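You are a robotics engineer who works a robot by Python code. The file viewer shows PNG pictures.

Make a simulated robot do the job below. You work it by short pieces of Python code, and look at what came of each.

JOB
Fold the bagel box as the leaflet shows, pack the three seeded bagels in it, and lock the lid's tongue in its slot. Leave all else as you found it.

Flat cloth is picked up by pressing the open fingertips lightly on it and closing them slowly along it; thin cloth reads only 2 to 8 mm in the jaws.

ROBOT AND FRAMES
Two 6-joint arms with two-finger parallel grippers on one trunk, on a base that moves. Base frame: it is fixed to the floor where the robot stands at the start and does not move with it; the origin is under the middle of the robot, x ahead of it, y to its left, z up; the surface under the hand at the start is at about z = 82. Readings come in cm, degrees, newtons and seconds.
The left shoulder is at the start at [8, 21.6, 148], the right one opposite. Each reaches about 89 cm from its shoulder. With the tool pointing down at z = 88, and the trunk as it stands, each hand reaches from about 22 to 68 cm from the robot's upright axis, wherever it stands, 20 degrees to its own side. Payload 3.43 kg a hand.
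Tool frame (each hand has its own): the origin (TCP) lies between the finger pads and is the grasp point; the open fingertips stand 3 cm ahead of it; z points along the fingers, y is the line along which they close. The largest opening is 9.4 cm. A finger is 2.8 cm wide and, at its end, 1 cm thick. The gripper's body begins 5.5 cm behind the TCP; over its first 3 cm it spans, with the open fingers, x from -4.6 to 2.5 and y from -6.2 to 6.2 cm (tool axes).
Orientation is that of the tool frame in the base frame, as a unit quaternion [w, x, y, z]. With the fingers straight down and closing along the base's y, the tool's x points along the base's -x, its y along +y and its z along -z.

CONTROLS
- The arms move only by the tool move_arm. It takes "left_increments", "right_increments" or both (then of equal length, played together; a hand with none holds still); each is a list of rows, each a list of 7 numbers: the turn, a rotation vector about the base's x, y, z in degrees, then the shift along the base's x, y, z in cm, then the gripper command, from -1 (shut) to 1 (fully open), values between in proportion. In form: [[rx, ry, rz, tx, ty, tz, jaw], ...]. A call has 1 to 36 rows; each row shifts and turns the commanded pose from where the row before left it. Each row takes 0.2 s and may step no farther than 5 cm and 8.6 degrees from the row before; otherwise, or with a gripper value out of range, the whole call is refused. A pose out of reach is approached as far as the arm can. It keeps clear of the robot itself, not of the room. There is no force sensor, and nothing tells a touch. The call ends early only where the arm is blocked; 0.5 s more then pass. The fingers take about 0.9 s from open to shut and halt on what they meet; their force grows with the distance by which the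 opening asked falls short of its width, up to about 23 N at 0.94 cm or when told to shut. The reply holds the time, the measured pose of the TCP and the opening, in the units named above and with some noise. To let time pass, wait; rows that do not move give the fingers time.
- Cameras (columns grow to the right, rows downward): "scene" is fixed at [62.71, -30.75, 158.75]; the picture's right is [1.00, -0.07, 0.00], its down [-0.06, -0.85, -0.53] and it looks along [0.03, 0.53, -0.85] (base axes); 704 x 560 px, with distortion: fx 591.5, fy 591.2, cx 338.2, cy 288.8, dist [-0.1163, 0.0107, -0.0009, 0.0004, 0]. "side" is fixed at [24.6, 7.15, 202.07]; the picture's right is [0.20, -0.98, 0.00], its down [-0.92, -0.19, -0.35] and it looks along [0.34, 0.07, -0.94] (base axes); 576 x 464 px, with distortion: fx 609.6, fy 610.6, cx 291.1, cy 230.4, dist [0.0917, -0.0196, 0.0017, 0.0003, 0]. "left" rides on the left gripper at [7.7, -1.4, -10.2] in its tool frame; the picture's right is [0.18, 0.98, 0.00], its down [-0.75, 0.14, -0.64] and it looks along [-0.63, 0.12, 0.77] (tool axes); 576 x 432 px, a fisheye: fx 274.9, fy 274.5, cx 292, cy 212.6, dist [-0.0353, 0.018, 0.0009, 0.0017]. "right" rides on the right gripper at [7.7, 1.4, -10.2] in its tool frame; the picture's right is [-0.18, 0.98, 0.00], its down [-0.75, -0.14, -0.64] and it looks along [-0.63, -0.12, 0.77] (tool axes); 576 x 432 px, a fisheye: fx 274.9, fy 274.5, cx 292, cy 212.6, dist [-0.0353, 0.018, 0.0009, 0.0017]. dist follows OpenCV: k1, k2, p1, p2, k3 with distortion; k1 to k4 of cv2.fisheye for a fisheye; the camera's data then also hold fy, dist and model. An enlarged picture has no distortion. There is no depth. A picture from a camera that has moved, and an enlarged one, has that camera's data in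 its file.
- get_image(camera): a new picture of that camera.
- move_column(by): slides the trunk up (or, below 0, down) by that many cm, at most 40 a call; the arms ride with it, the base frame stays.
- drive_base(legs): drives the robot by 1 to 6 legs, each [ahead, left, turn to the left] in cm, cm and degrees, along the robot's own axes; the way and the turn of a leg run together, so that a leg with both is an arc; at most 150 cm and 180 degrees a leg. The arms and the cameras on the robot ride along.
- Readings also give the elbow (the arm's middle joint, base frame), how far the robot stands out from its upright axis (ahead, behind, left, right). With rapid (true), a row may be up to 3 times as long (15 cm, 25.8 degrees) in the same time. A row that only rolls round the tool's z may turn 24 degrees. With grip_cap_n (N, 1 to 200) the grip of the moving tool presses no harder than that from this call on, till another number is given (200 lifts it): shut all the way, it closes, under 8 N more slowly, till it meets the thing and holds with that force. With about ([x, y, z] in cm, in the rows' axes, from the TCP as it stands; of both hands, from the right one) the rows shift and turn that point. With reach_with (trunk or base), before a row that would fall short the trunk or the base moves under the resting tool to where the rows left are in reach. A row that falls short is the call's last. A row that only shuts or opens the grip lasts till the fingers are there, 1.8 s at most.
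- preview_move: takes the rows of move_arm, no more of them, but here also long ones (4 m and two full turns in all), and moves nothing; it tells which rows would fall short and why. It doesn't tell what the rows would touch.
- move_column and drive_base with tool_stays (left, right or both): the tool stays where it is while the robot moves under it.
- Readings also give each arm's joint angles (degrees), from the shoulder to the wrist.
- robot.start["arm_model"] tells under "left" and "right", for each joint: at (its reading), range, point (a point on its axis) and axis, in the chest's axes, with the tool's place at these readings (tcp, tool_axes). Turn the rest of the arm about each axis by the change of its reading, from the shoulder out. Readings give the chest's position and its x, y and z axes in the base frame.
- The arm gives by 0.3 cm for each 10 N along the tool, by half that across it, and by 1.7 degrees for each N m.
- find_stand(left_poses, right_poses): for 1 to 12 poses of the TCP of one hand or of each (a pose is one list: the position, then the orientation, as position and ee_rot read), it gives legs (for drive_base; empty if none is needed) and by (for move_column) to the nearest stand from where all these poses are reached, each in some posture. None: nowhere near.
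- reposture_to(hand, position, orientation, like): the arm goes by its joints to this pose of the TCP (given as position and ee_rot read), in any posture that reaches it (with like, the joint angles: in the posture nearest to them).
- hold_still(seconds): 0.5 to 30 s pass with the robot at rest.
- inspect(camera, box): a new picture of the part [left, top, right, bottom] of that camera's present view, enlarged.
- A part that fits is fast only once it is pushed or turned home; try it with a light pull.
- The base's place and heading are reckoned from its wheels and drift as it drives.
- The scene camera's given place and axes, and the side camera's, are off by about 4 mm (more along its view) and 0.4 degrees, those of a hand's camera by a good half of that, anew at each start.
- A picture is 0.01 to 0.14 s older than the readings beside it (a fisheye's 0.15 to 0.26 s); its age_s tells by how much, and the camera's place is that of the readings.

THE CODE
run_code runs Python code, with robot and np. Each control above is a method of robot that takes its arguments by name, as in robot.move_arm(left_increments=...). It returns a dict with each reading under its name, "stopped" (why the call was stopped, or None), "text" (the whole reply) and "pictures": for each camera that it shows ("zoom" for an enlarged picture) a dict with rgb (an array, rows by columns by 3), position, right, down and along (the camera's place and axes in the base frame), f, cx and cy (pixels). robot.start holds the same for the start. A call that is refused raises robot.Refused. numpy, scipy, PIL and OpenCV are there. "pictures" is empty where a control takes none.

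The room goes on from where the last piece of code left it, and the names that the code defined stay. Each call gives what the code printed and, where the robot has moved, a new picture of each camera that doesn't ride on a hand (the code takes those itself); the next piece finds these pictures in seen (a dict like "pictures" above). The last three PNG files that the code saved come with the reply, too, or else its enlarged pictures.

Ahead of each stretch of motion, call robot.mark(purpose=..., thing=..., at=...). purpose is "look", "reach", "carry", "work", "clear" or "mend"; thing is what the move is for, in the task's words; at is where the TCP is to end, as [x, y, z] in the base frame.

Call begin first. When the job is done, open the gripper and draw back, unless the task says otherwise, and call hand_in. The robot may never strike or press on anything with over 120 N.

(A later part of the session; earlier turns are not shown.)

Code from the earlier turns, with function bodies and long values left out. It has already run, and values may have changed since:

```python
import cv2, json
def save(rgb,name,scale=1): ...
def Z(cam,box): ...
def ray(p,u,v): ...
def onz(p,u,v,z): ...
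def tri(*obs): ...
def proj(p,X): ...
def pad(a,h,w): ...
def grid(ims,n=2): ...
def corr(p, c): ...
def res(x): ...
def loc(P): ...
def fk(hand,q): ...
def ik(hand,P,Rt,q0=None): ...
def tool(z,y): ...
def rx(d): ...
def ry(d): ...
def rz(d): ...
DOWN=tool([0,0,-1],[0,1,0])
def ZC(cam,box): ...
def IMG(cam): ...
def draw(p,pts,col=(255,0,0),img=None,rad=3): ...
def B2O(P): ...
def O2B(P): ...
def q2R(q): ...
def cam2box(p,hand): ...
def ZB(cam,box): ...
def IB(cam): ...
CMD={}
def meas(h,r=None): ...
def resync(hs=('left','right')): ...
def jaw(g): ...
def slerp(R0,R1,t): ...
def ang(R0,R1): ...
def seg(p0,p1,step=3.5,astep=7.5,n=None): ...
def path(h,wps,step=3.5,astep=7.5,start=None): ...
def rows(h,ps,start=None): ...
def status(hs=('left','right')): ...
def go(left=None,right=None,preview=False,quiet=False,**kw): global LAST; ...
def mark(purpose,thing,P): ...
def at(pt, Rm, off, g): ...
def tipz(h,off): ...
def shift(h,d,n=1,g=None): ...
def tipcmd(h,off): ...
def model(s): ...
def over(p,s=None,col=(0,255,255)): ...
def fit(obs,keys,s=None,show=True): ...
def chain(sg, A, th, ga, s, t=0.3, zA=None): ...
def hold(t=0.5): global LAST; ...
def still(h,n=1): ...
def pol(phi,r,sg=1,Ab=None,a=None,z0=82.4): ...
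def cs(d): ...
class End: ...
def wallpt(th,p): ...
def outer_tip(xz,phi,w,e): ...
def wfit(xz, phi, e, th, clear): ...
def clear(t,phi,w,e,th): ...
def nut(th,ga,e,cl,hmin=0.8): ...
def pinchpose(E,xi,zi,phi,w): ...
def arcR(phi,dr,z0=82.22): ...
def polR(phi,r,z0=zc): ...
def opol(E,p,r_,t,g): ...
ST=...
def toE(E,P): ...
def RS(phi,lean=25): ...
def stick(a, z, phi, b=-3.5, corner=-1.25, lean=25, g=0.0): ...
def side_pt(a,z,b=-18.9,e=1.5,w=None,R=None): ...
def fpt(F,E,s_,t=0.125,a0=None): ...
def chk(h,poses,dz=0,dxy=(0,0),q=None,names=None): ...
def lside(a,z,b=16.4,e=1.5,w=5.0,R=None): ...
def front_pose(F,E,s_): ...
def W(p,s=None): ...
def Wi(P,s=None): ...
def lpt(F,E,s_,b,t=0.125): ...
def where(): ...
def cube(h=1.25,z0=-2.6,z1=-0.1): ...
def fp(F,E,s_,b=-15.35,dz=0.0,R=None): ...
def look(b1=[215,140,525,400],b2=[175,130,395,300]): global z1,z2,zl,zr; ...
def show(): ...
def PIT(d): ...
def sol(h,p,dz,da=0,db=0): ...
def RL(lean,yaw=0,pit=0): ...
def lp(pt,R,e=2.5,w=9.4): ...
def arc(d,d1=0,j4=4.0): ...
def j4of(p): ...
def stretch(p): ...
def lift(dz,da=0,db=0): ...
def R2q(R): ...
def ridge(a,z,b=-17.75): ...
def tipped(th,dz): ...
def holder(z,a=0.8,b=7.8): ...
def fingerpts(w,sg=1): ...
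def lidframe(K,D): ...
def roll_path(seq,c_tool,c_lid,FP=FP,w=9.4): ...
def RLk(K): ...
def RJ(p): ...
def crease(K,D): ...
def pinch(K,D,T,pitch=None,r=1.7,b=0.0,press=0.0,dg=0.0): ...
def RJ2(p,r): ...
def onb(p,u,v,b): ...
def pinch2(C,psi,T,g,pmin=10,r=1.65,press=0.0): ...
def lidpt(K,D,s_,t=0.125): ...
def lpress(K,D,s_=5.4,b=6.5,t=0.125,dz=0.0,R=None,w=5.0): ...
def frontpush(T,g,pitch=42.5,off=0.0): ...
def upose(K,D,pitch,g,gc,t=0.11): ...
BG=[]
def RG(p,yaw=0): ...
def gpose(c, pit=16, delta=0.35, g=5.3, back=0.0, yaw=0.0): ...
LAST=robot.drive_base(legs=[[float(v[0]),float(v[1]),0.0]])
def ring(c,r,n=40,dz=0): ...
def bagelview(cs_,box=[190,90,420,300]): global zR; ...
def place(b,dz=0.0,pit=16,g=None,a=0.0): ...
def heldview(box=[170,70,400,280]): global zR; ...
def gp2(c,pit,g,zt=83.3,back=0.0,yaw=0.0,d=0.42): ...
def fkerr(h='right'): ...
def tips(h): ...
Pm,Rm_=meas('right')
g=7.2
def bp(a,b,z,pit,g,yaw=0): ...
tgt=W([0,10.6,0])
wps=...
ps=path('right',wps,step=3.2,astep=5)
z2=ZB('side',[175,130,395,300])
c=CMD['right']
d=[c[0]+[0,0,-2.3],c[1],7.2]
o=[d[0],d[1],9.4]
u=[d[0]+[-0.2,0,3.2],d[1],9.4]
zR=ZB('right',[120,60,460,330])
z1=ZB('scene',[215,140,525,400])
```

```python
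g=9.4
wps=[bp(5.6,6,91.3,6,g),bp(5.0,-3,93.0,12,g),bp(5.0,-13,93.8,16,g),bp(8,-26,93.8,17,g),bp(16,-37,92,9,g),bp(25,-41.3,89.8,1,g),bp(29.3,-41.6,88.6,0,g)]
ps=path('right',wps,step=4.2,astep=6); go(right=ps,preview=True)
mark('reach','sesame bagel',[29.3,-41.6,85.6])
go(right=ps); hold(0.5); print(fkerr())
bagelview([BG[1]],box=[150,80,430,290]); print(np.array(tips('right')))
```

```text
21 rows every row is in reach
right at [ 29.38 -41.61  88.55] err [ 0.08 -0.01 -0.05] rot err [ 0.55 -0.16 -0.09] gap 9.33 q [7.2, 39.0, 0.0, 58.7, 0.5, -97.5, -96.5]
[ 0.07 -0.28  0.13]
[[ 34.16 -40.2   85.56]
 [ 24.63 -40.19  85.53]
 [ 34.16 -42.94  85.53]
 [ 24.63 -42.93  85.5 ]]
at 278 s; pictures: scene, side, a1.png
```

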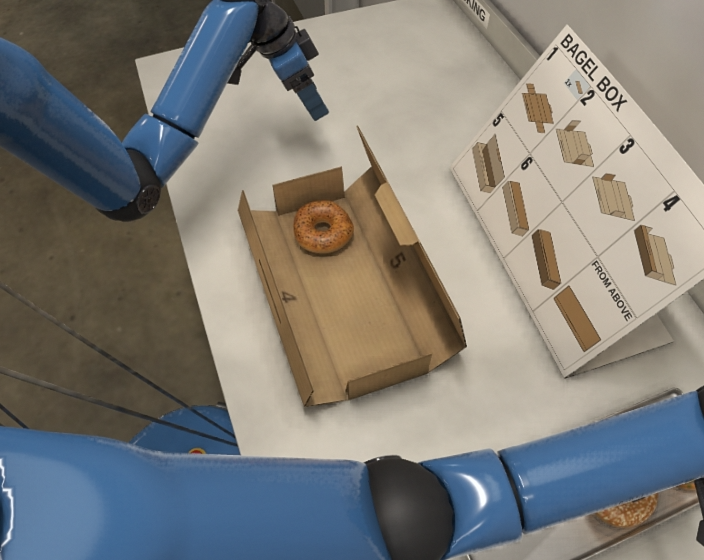

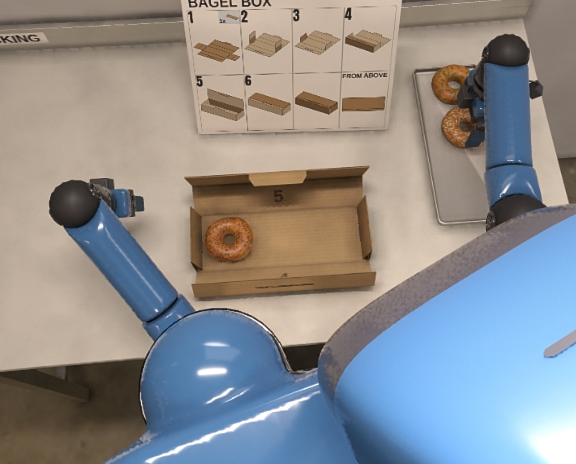

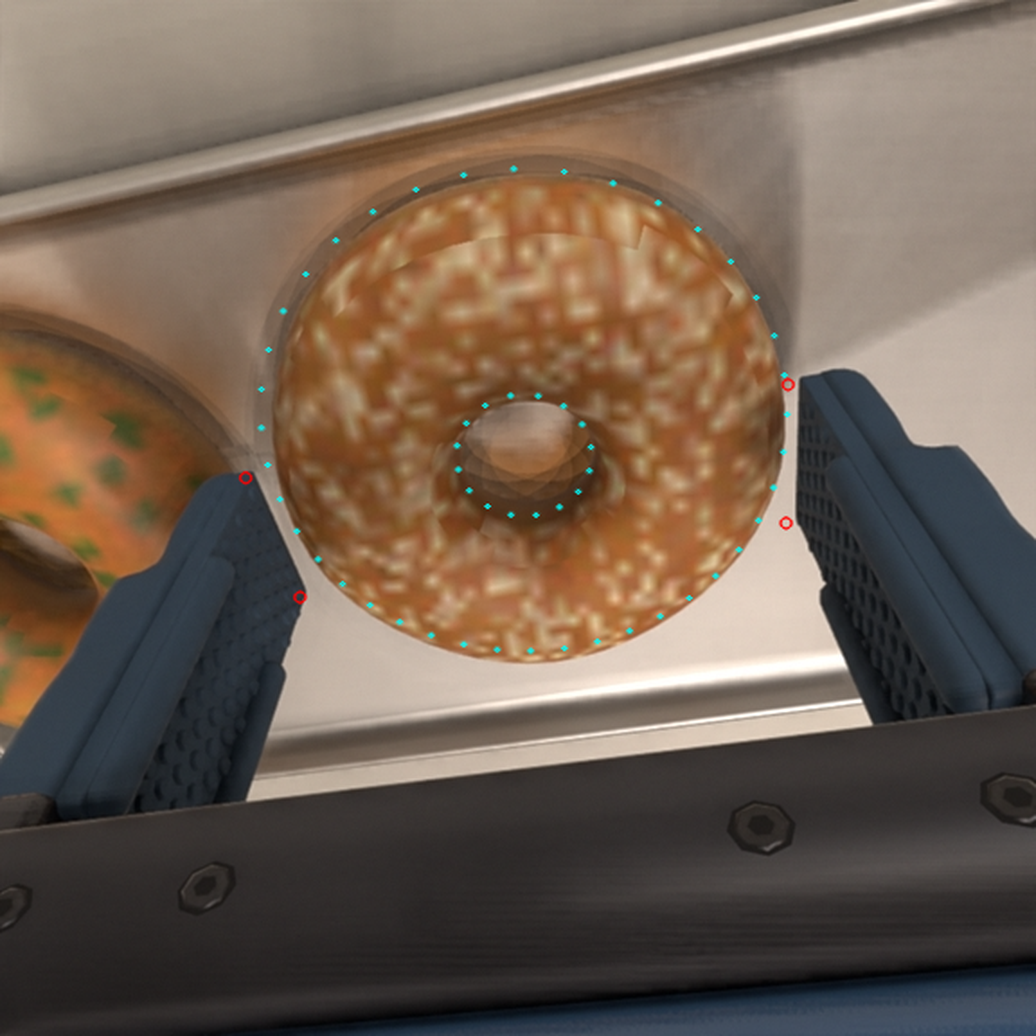

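```python
def boxpts(s=None,n=24):
    M=model(s or ST); out={}
    def quad(a,b,c,d,nu=n,nv=8):
        return np.array([(1-v)*((1-u)*M[a]+u*M[b])+v*((1-u)*M[c]+u*M[d]) for u in np.linspace(0,1,nu) for v in np.linspace(0,1,nv)])
    out['lid']=quad('K1l','K1r','K2l','K2r',48); out['back']=quad('K0l','K0r','K1l','K1r',48); out['ton']=quad('T0l','T0r','T2l','T2r',16,4)
    out['front']=quad('F0l','F0r','F1l','F1r',48); out['ledge']=quad('F1l','F1r','F2l','F2r',48)
    out['endL']=quad('LAf','LAb','LBf','LBb',12); out['endR']=quad('RAf','RAb','RBf','RBb',12)
    return out
def hboxes(h,g):
    cy=1.4 if h=='right' else -1.4; w=max(5.3,g/2+1.5)
    B={'body':([-4.6,-w,-8.5],[2.5,w,-5.5]),'upper':([-4.6,-5.3,-14],[3.2,5.3,-8.5]),'wrist':([-4.5,-4.5,-30],[4.5,4.5,-14]),'cam':([5.5,cy-2.2,-14],[10.2,cy+2.2,-8.5])}
    for sg in (1,-1):
        B['tip%d'%sg]=([-1.4,min(sg*g/2,sg*(g/2+1)),0.3],[1.4,max(sg*g/2,sg*(g/2+1)),3]); B['fin%d'%sg]=([-1.4,min(sg*g/2,sg*(g/2+1.5)),-5.5],[1.4,max(sg*g/2,sg*(g/2+1.5)),0.3])
    return B
def clear(h,poses,s=None,top=4,skip=()):
    BP=boxpts(s); res={}
    for i,p in enumerate(poses):
        for bn,(lo,hi) in hboxes(h,p[2]).items():
            for pn,X in BP.items():
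                if (bn,pn) in skip or pn in skip: continue
                Y=(X-p[0])@p[1]; dd=np.maximum(np.array(lo)-Y,Y-np.array(hi)); dist=np.where(dd.max(1)>0,np.linalg.norm(np.maximum(dd,0),axis=1),dd.max(1)).min()
                if dist<res.get((bn,pn),(99,))[0]: res[(bn,pn)]=(round(float(dist),2),i)
    print(sorted([(v,k) for k,v in res.items()])[:top])
c=CMD['right']; a_=bp(29.3,-41.45,87.7,0,9.4); d=bp(29.3,-41.45,85.55,0,9.4)
go(right=[a_]+seg(a_,d,n=6)+[[d[0],d[1],7.2]]*3); print(fkerr())
mark('carry','sesame bagel',d[0]+[0,0,4.4])
go(right=shift('right',[0,0,4.4],n=5))
hold(0.5); print(LAST['right_finger_gap'])
bagelview([BG[1]+[0,0,3.4]],box=[150,80,430,290])
z2=ZB('side',[175,130,395,300]); im=over(z2); save(draw(z2,ring(W([0,10.5,1.55]),4.97),img=im,rad=1),'a2.png',1.6)
```

```text
right at [ 29.39 -41.31  85.73] err [0.09 0.14 0.18] rot err [ 0.14 -0.18 -0.09] gap 7.35 q [6.8, 39.3, 0.0, 52.8, 0.2, -91.9, -96.2]
[ 0.19 -0.15  0.24]
right at [ 29.52 -41.33  89.94] err [ 0.22  0.12 -0.01] rot err [ 0.32 -0.05 -0.09] gap 7.35 q [6.8, 39.3, 0.0, 60.4, 0.2, -99.6, -96.3]
7.35
at 284 s; pictures: scene, side, a1.png, a2.png
```

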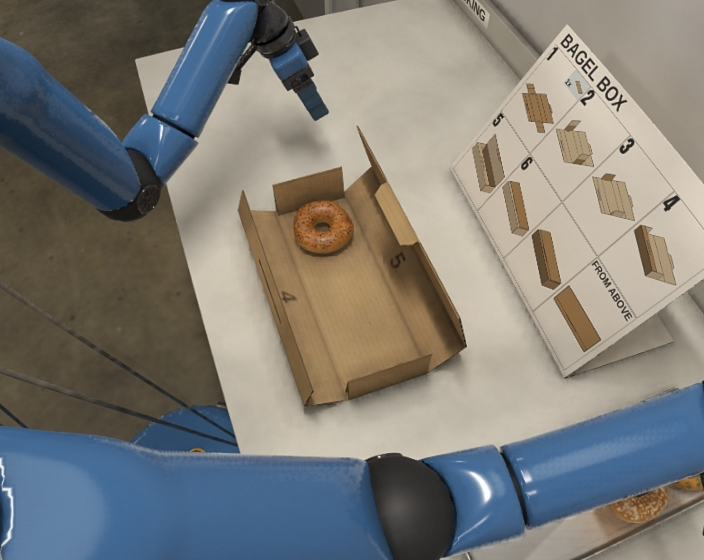

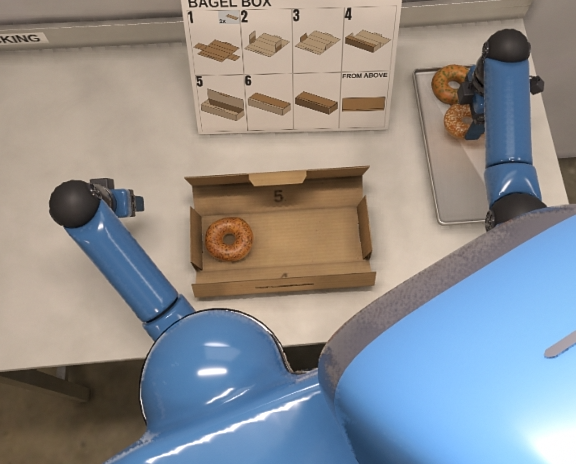

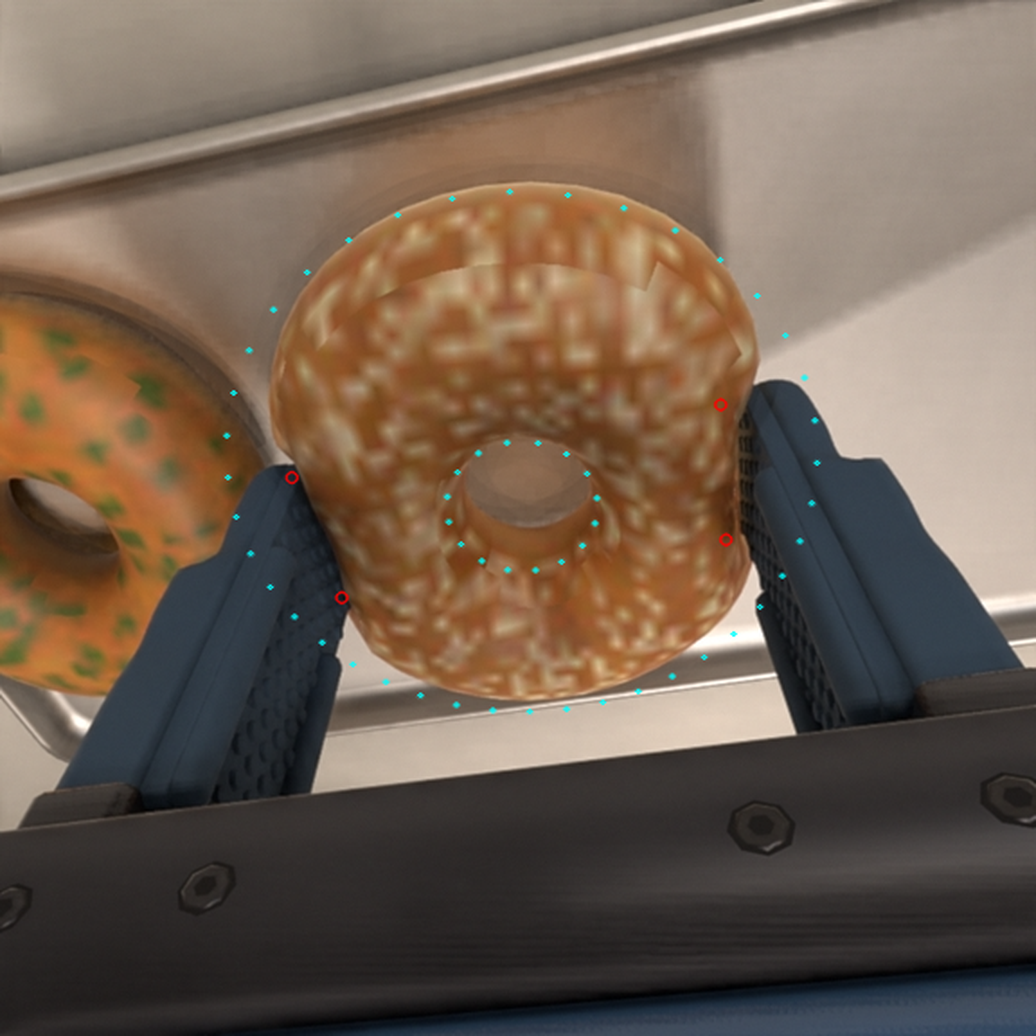

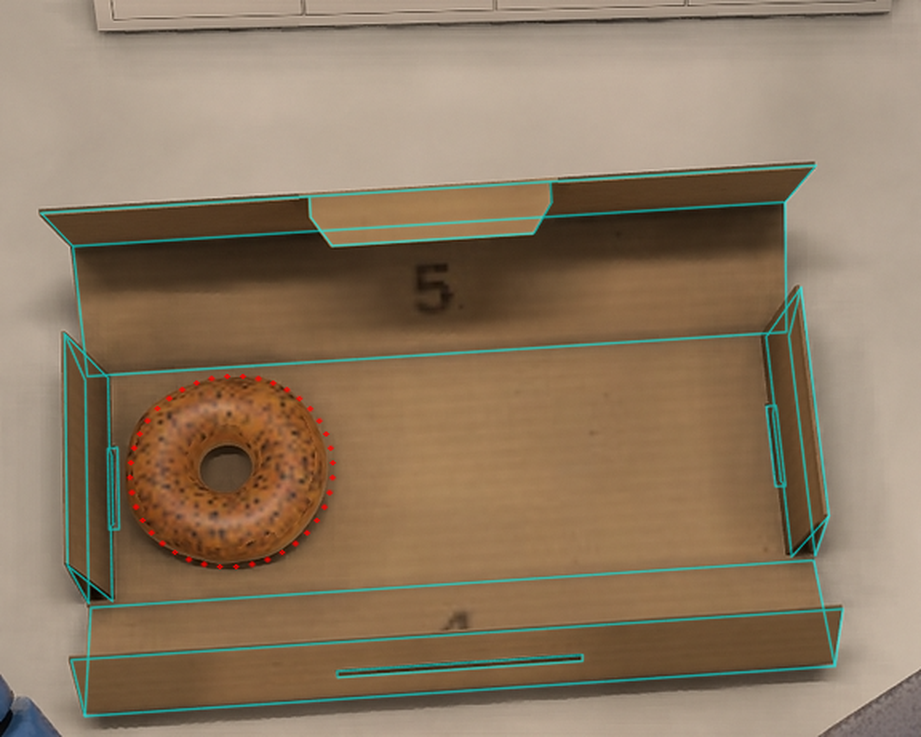

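```python
g=7.2; tgt=W([-0.15,-0.1,0])
wps=[bp(24,-40.5,93,7,g),bp(16,-36.5,95.2,15,g),bp(7,-25,95.4,19,g),bp(5,-12,95.0,18,g),bp(5.3,-4,91.5,10,g),bp(6.5,tgt[1]-0.4,88.6,5,g,-0.5),bp(tgt[0]-0.1,tgt[1],87.3,3,g,-0.5)]
ps=path('right',wps,step=3.4,astep=5); clear('right',ps); go(right=ps,preview=True)
d=bp(tgt[0]-0.1,tgt[1],86.4,2.5,g,-0.5); o=[d[0],d[1],9.4]
out=[bp(6.6,tgt[1],88.3,6,9.4),bp(5.6,tgt[1]-1,90.3,10,9.4),bp(4.8,-6,92.8,14,9.4)]
clear('right',[d,o]+path('right',out,step=1,start=o))
```

```text
[((1.51, 19), ('body', 'ton')), ((1.52, 19), ('upper', 'ton')), ((2.29, 19), ('tip1', 'front')), ((2.56, 11), ('tip1', 'endR'))]
20 rows every row is in reach
[((0.92, 1), ('body', 'ton')), ((0.94, 1), ('tip1', 'front')), ((1.46, 1), ('tip-1', 'back')), ((1.47, 0), ('upper', 'ton'))]
at 284 s; pictures: scene, side
```

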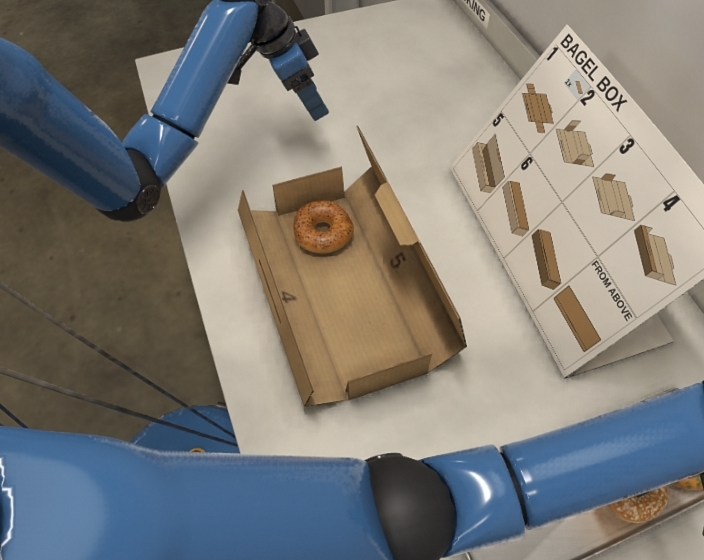

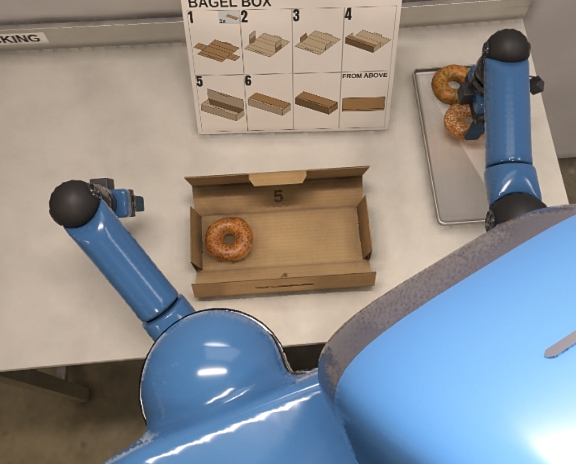

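```python
mark('carry','sesame bagel',d[0])
go(right=ps+seg(ps[-1],d,n=2))
mark('clear','sesame bagel',out[1][0])
go(right=[o,o]+path('right',out[:2],step=1.1,start=o))
hold(0.5)
zR=ZB('right',[120,60,460,330]); save(over(zR),'a1.png',1.7)
z2=ZB('side',[400,40,540,160]); save(draw(z2,ring(BG[2],4.97),rad=1),'a2.png',1.4)
z1=ZB('scene',[600,390,704,510]); save(draw(z1,ring(BG[2],4.97),rad=1),'a3.png',1.2)
```

```text
right at [ 7.06  0.16 86.51] err [-0.01 -0.    0.11] rot err [ 0.42 -0.34  0.1 ] gap 7.35 q [-45.4, 22.5, 0.0, 82.2, -1.9, -102.4, -44.1]
right at [ 5.69 -0.83 90.3 ] err [0.09 0.01 0.  ] rot err [ 0.32 -0.37  0.17] gap 9.42 q [-48.1, 18.3, 0.0, 95.2, -7.8, -106.2, -44.1]
at 292 s; pictures: scene, side, a1.png, a2.png, a3.png
```

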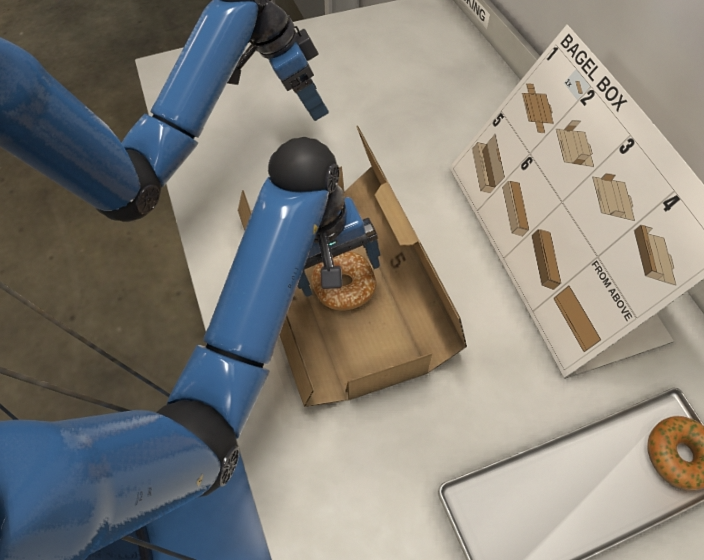

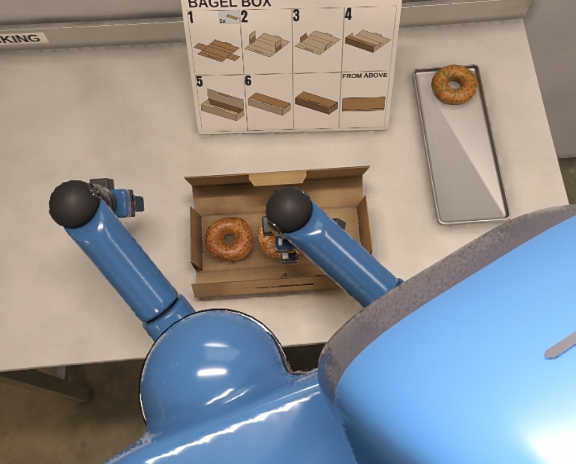

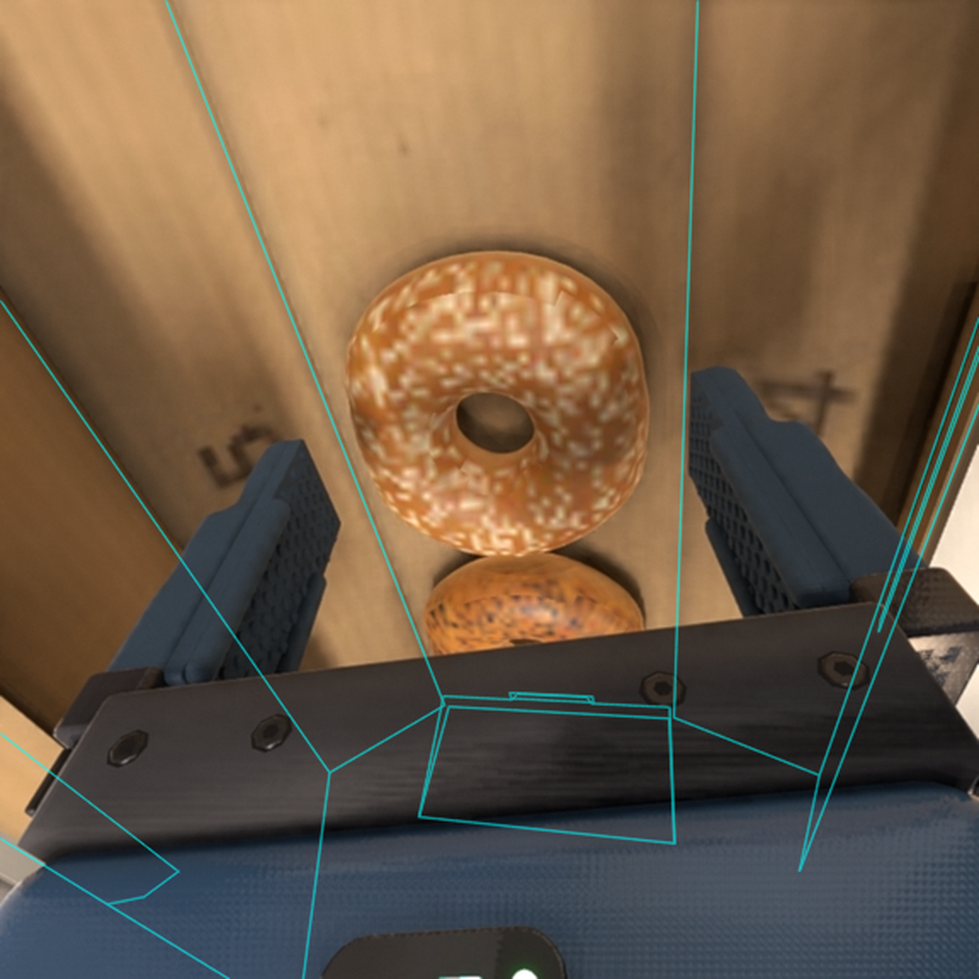

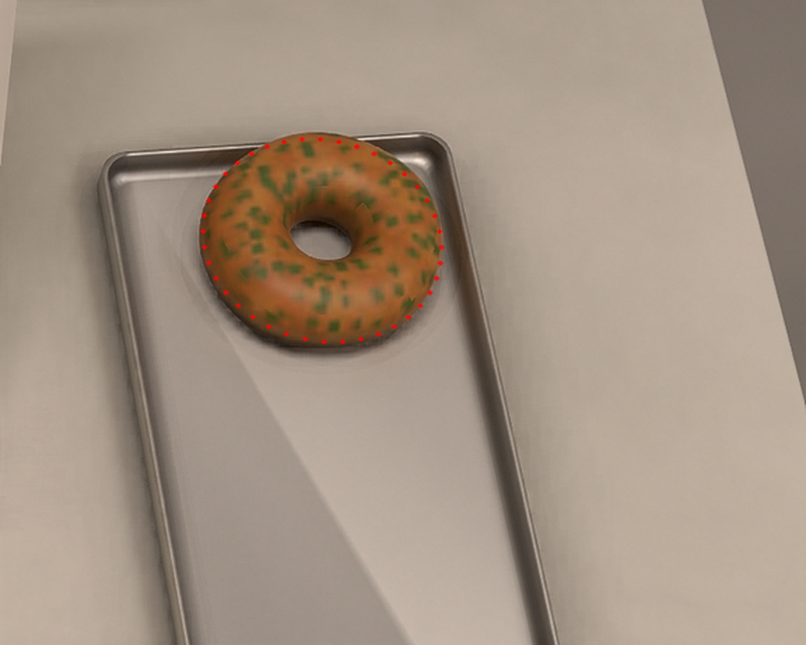

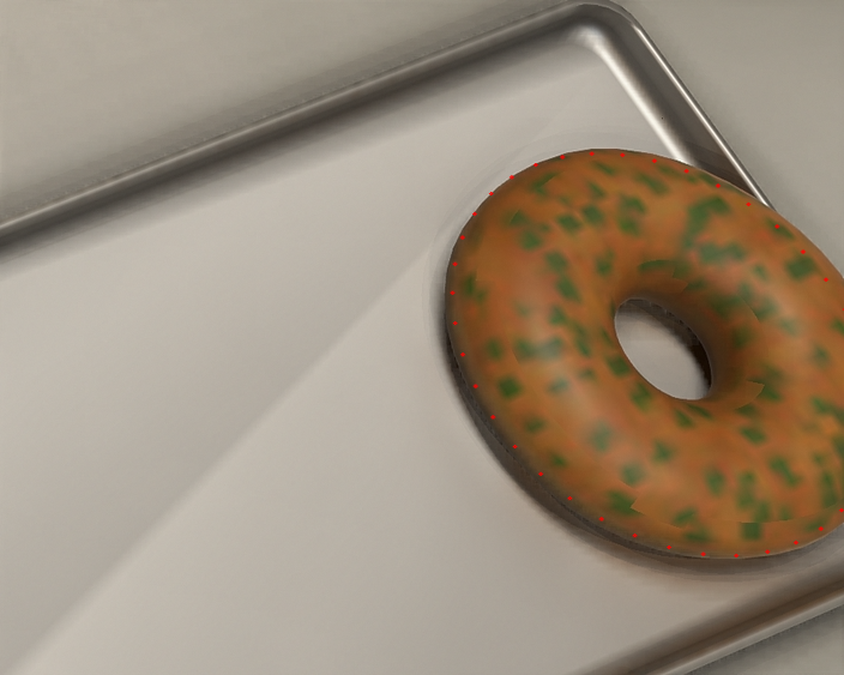

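```python
def RB(pit,turn=0): return PIT(pit)@rz(turn)@DOWN
def tp(c,pit,zt,g,da=0.3):
    R=RB(pit); return at([c[0]+da,c[1],zt],R,[0,0,3.0],g)
for pit in (15,17,19):
    print(pit); chk('right',[tp(BG[2],pit,82.95,9.4),tp(BG[2],pit,85.9,9.4)],q=[7,39,0,58,0,-97,-6])
pre2=tp(BG[2],17,85.9,9.4)
wps=[[np.array([5.0,-6,92.8]),RB(14,90),9.4],[np.array([5.2,-14,93.8]),RB(17,84),9.4],[np.array([9,-27,93.8]),RB(17,62),9.4],[np.array([19,-37.5,93]),RB(17,34),9.4],[np.array([31,-41,91]),RB(17,8),9.4],[pre2[0]+[-1.2,0,0.9],RB(17),9.4],pre2]
ps=path('right',wps,step=4.2,astep=8); clear('right',ps); chk('right',wps); go(right=ps,preview=True)
tg=W([0,-10.65,0]); pl=at([tg[0]+0.3,tg[1],83.7],RB(17),[0,0,3],9.4); clear('right',[pl],top=6); chk('right',[pl])
```

```text
15
   right  [ 39.8 -41.1  85.8] [  5.  59.   0.  12.   2. -56.  -6.] 0.68
   right  [ 39.8 -41.1  88.8] [  5.  57.   0.  23.   2. -65.  -6.] 0.0
17
   right  [ 39.7 -41.1  85.8] [  5.  59.   0.  12.   2. -54.  -6.] 0.2
   right  [ 39.7 -41.1  88.8] [  5.  52.   0.  32.   2. -67.  -6.] 0.0
19
   right  [ 39.6 -41.1  85.8] [  6.  53.   0.  24.   2. -58.  -6.] 0.0
   right  [ 39.6 -41.1  88.7] [  6.  49.   0.  37.   2. -68.  -6.] 0.0
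[((0.88, 4), ('tip1', 'endR')), ((2.63, 0), ('fin-1', 'ton')), ((2.76, 0), ('fin1', 'ledge')), ((3.23, 0), ('tip1', 'ledge'))]
   right  [ 5.  -6.  92.8] [ -46.   12.    0.  108.  -11. -110.  -49.] 0.0
   right  [  5.2 -14.   93.8] [ -38.    4.    0.  120.  -11. -110.  -51.] 0.0
   right  [  9.  -27.   93.8] [ -15.    1.    0.  124.   -4. -108.  -49.] 0.0
   right  [ 19.  -37.5  93. ] [   3.   13.    0.  107.    1. -103.  -37.] 0.0
   right  [ 31 -41  91] [  6.  31.   0.  75.   2. -89. -14.] 0.0
   right  [ 38.5 -41.1  89.7] [  6.  48.   0.  43.   2. -74.  -6.] 0.0
   right  [ 39.7 -41.1  88.8] [  5.  52.   0.  32.   2. -67.  -6.] 0.0
19 rows every row is in reach
[((0.83, 0), ('fin-1', 'endR')), ((1.37, 0), ('tip-1', 'endR')), ((2.88, 0), ('body', 'endR')), ((3.25, 0), ('cam', 'ledge')), ((4.58, 0), ('body', 'ton')), ((4.77, 0), ('tip-1', 'back'))]
   right  [  6.6 -10.4  86.6] [-41.   5.   0. 105. -11. -97.  38.] 0.0
at 292 s; pictures: scene, side
```

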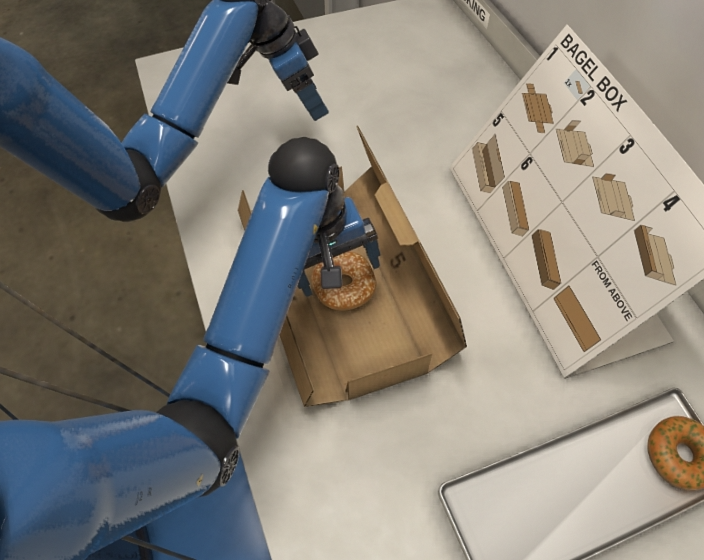

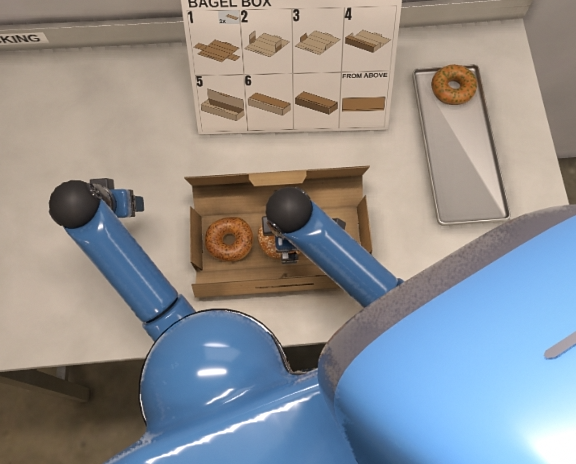

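```python
PP=19.5
pre2=tp(BG[2],PP,86.0,9.4)
wps=[[np.array([5.0,-6,93.2]),RB(15,90),9.4],[np.array([5.3,-14,94.7]),RB(19,84),9.4],[np.array([9,-27,94.6]),RB(PP,62),9.4],[np.array([19,-37.5,93.3]),RB(PP,34),9.4],[np.array([31,-41,91]),RB(PP,8),9.4],[pre2[0]+[-1.2,0,0.8],RB(PP),9.4],pre2]
ps=path('right',wps,step=4.2,astep=8); clear('right',ps); go(right=ps,preview=True)
mark('reach','pumpkin-seed bagel',tp(BG[2],PP,82.95,9.4)[0])
go(right=ps); hold(0.5); print(fkerr())
bagelview([BG[2]],box=[150,80,430,290]); print(np.array(tips('right')))
```

```text
[((1.61, 4), ('tip1', 'endR')), ((2.6, 0), ('fin-1', 'ton')), ((2.83, 0), ('fin1', 'ledge')), ((3.19, 4), ('fin-1', 'lid'))]
19 rows every row is in reach
right at [ 39.59 -41.07  88.59] err [ 0.02  0.02 -0.24] rot err [-0.19 -0.12 -0.15] gap 9.42 q [6.1, 48.1, 0.0, 39.4, 1.8, -67.9, -5.9]
[ 0.11 -0.24 -0.13]
[[ 41.88 -45.84  86.2 ]
 [ 41.88 -36.22  86.18]
 [ 39.31 -45.85  85.27]
 [ 39.31 -36.23  85.25]]
at 296 s; pictures: scene, side, a1.png
```

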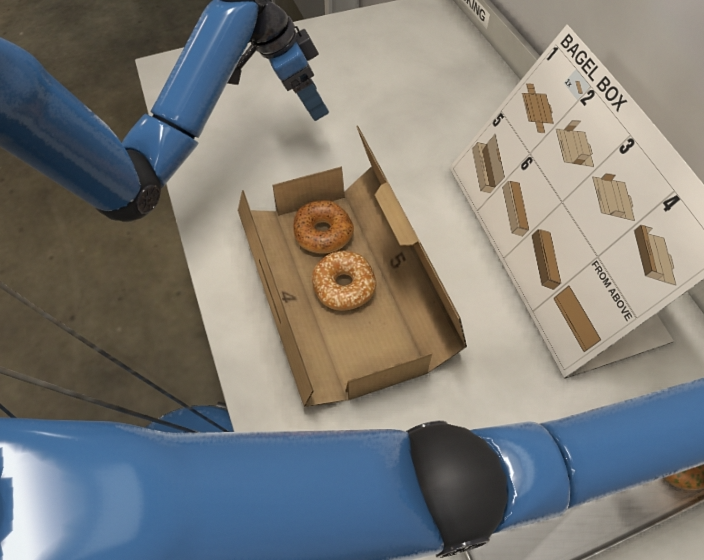

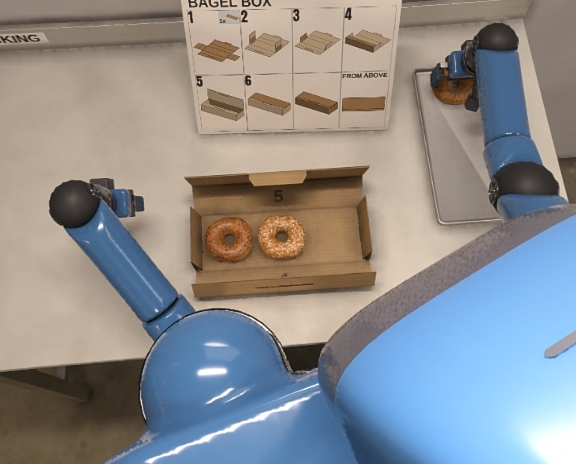

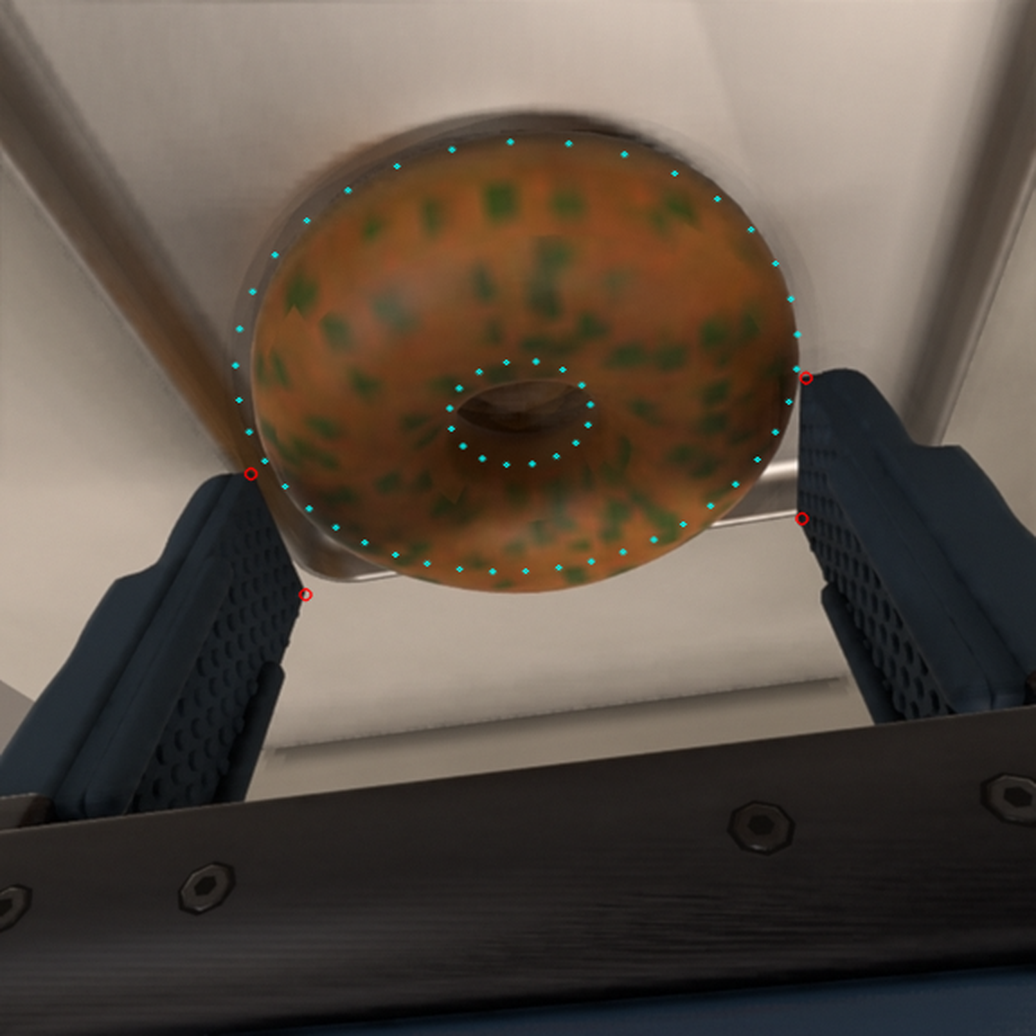

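```python
for u,v in ((150,345),(235,455),(290,545)): print(onz(zR,u/1.8,v/1.8,83.2).round(2))
BG[2]=np.array([40.27,-40.95,84.0])
d=tp(BG[2],PP,82.95,9.4); a_=tp(BG[2],PP,85.2,9.4)
ps=[a_]+seg(a_,d,n=6)
go(right=ps,preview=True)
go(right=ps+[[d[0],d[1],7.1]]*3); print(fkerr())
mark('carry','pumpkin-seed bagel',d[0]+[-1,0,4.4])
go(right=shift('right',[-1,0,4.4],n=5))
hold(0.5); print(LAST['right_finger_gap'])
bagelview([BG[2]+[-1,0,3.4]],box=[150,80,430,290])
z2=ZB('side',[400,30,540,150]); save(draw(z2,ring(BG[2]+[-1,0,3.4],4.97),rad=1),'a2.png',1.4)
```

```text
[ 37.88 -47.29  83.2 ]
[ 40.81 -47.16  83.2 ]
[ 43.97 -47.35  83.2 ]
7 rows every row is in reach
right at [ 39.67 -40.9   85.82] err [0.1  0.05 0.04] rot err [-0.39 -0.45  0.07] gap 7.23 q [5.9, 50.7, 0.0, 29.1, 1.8, -60.0, -6.1]
[ 0.2  -0.32  0.11]
right at [ 38.58 -40.84  89.97] err [ 0.01  0.11 -0.21] rot err [-0.12 -0.15  0.11] gap 7.2 q [6.1, 44.5, 0.0, 48.8, 1.8, -73.7, -5.8]
7.2
at 303 s; pictures: scene, side, a1.png, a2.png
```

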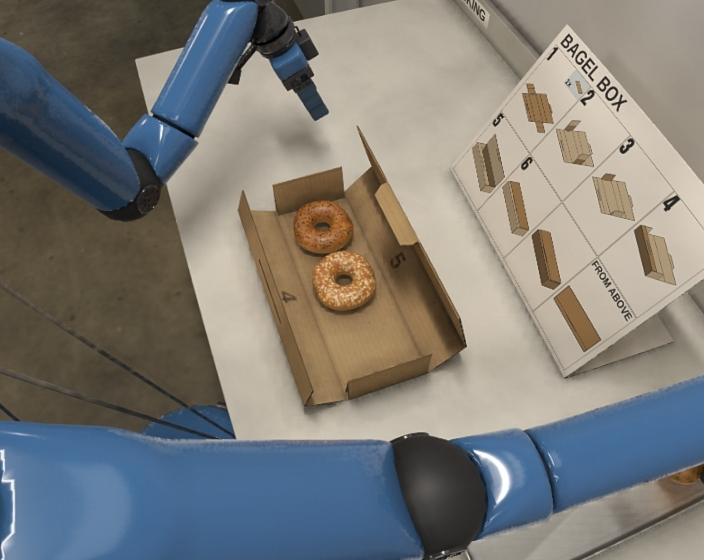

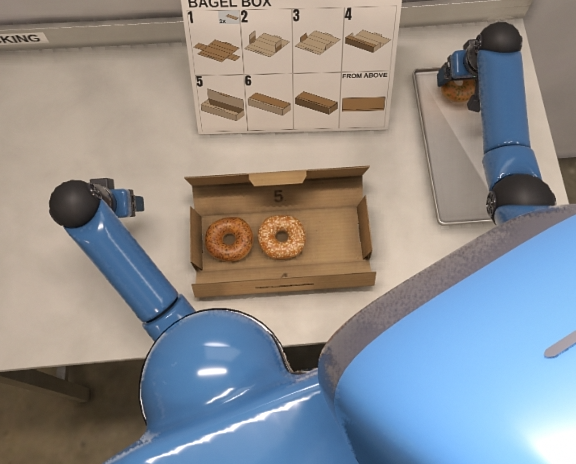

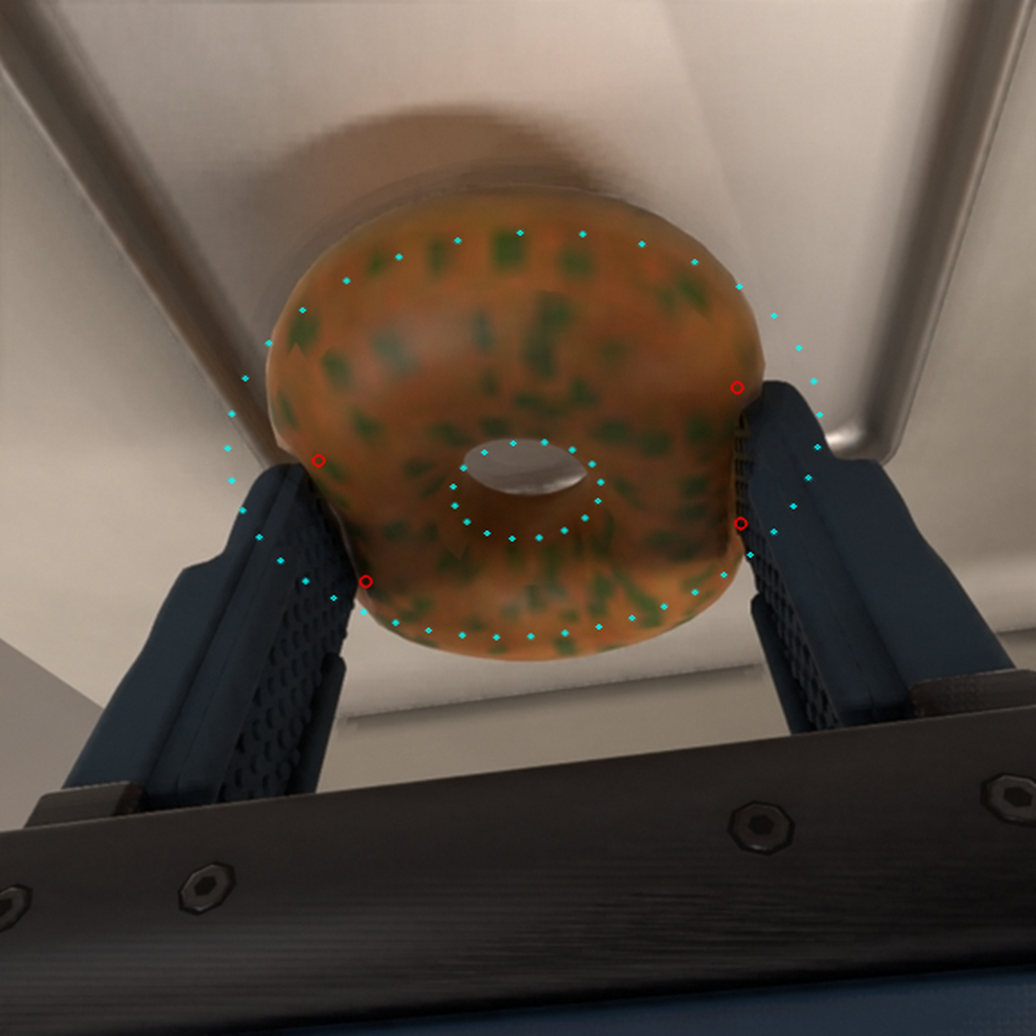

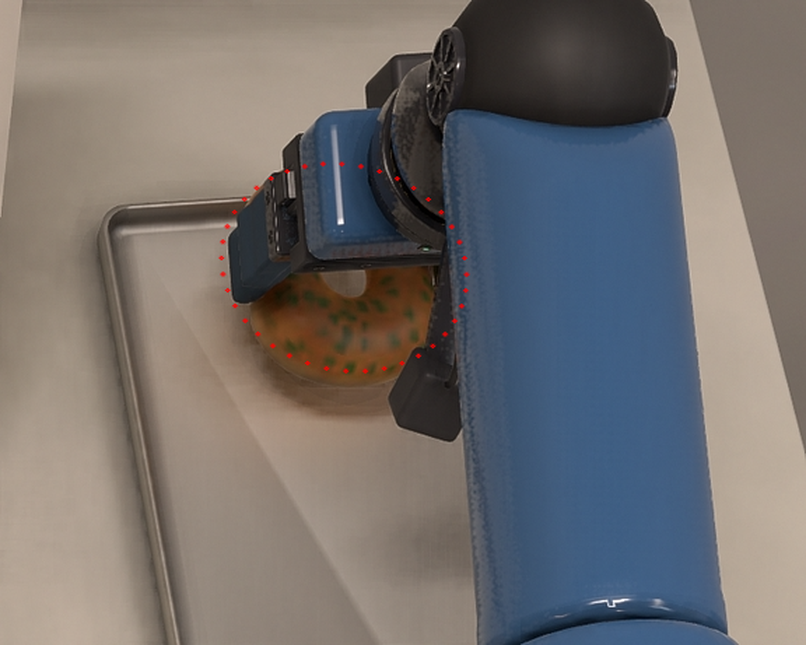

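```python
old=zR['rgb'].copy(); hold(0.5); zR=ZB('right',[150,80,430,290])
a1=cv2.cvtColor(old,cv2.COLOR_RGB2GRAY).astype(np.float32)[130:350,170:400]; a2=cv2.cvtColor(zR['rgb'],cv2.COLOR_RGB2GRAY).astype(np.float32)[130:350,170:400]
print('creep px',cv2.phaseCorrelate(a1,a2), LAST['right_finger_gap'])
Pt=tipz('right',[0,0,3])
for u,v in ((510,186),(525,660),(525,438),(525,494)):
    print([ (onz(zR,u/1.8,v/1.8,Pt[2]+dz)-Pt).round(2) for dz in (-1,-0.3,0.4)])
z2=ZB('side',[175,130,395,300]); im=over(z2); save(draw(z2,ring(W([0,10.65,1.55]),4.95)+ring(W([0,-0.1,1.55]),4.95)+ring(W([0,-10.55,1.55]),4.95),img=im,rad=1),'a2.png',1.6)
g=7.1; tg=W([0.35,-10.55,0])
def tq(a,b,zt,pit=PP,g=7.1,turn=0): return at([a,b,zt],RB(pit,turn),[0,0,3],g)
wps=[tq(32,-41,90.3),tq(20,-38.5,92.6),tq(10,-29,92.8),tq(6.8,-18,92.6),tq(6.6,-11.5,91.6),tq(tg[0]-0.2,tg[1],88.0),tq(tg[0],tg[1],85.8,turn=-0.5)]
ps=path('right',wps,step=3.4,astep=5); clear('right',ps); chk('right',wps); go(right=ps,preview=True)
```

```text
creep px ((0.15717230386081837, 0.2851554772722835), 0.8191655735439725) 7.2
[array([-5.21,  0.58, -1.  ]), array([-5.63,  0.62, -0.3 ]), array([-6.05,  0.67,  0.4 ])]
[array([ 8.11, -1.58, -1.  ]), array([ 6.83, -1.4 , -0.3 ]), array([ 5.55, -1.21,  0.4 ])]
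[array([-0.4 , -0.07, -1.  ]), array([-1.13,  0.02, -0.3 ]), array([-1.86,  0.11,  0.4 ])]
[array([ 1.17, -0.35, -1.  ]), array([ 0.34, -0.24, -0.3 ]), array([-0.49, -0.14,  0.4 ])]
[((2.08, 20), ('fin-1', 'endR')), ((2.21, 18), ('tip-1', 'endR')), ((3.86, 14), ('tip1', 'endR')), ((4.36, 20), ('body', 'ton'))]
   right  [ 31.  -41.   93.1] [  6.  30.   0.  79.   2. -90.  -6.] 0.0
   right  [ 19.  -38.5  95.4] [   5.   13.    0.  110.    2. -104.   -4.] 0.0
   right  [  9.  -29.   95.6] [ -12.    0.    0.  128.   -4. -109.   10.] 0.0
   right  [  5.8 -18.   95.4] [ -32.    2.    0.  126.  -11. -110.   27.] 0.0
   right  [  5.6 -11.5  94.4] [ -41.    6.    0.  118.  -13. -109.   35.] 0.0
   right  [  6.4 -10.3  90.8] [ -42.    6.    0.  111.  -13. -102.   37.] 0.0
   right  [  6.6 -10.3  88.6] [-42.   5.   0. 108. -13. -98.  39.] 0.0
21 rows every row is in reach
at 304 s; pictures: scene, side, a2.png
```

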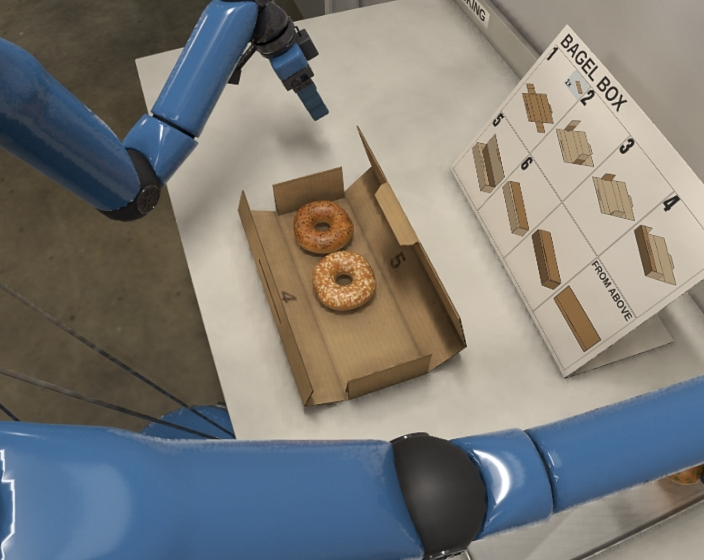

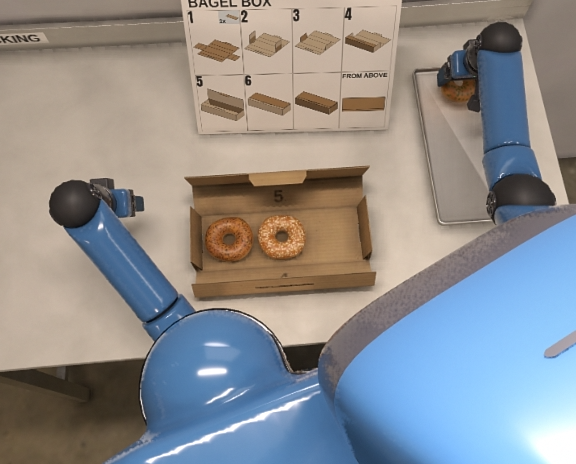

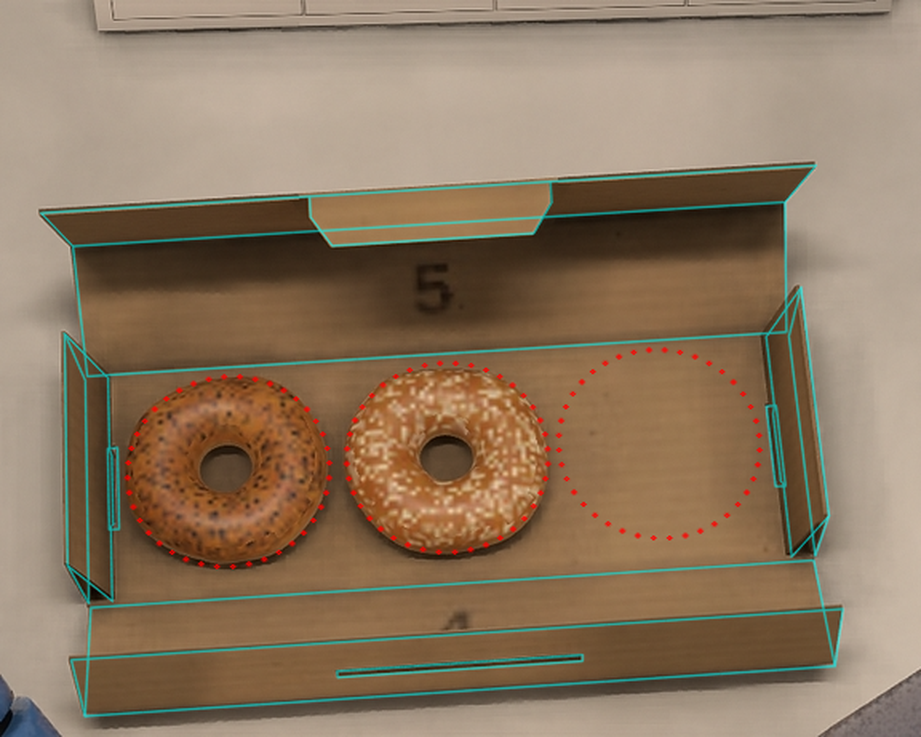

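```python
tg=W([0.35,-10.68,0])
wps=[tq(32,-41,90.3),tq(20,-38.5,92.6),tq(10,-29,92.8),tq(6.8,-18,92.6),tq(6.6,-11.5,91.6),tq(tg[0]-0.2,tg[1],88.0),tq(tg[0],tg[1],85.6,turn=-0.5)]
ps=path('right',wps,step=3.2,astep=5); d=tq(tg[0],tg[1],83.65,turn=-0.5)
mark('carry','pumpkin-seed bagel',d[0])
go(right=ps+seg(ps[-1],d,n=3))
o=[d[0],d[1],9.4]; u=tq(tg[0]-0.6,tg[1]+0.1,87.0,g=9.4)
mark('clear','pumpkin-seed bagel',u[0])
go(right=[o,o]+seg(o,u,n=4))
hold(0.5)
zR=ZB('right',[120,60,460,330]); save(over(zR),'a1.png',1.7)
z1=ZB('scene',[215,140,525,400]); save(over(z1),'a3.png',1.3)
```

```text
right at [  6.51 -10.39  86.55] err [-0.07  0.03  0.07] rot err [ 0.02 -0.29  0.04] gap 7.21 q [-41.3, 3.5, 0.0, 106.2, -13.1, -94.6, 39.5]
right at [  6.   -10.34  89.76] err [ 0.03 -0.01 -0.07] rot err [-0.35 -0.12  0.07] gap 9.41 q [-42.0, 4.5, 0.0, 111.2, -13.6, -100.8, 38.1]
at 312 s; pictures: scene, side, a1.png, a3.png
```

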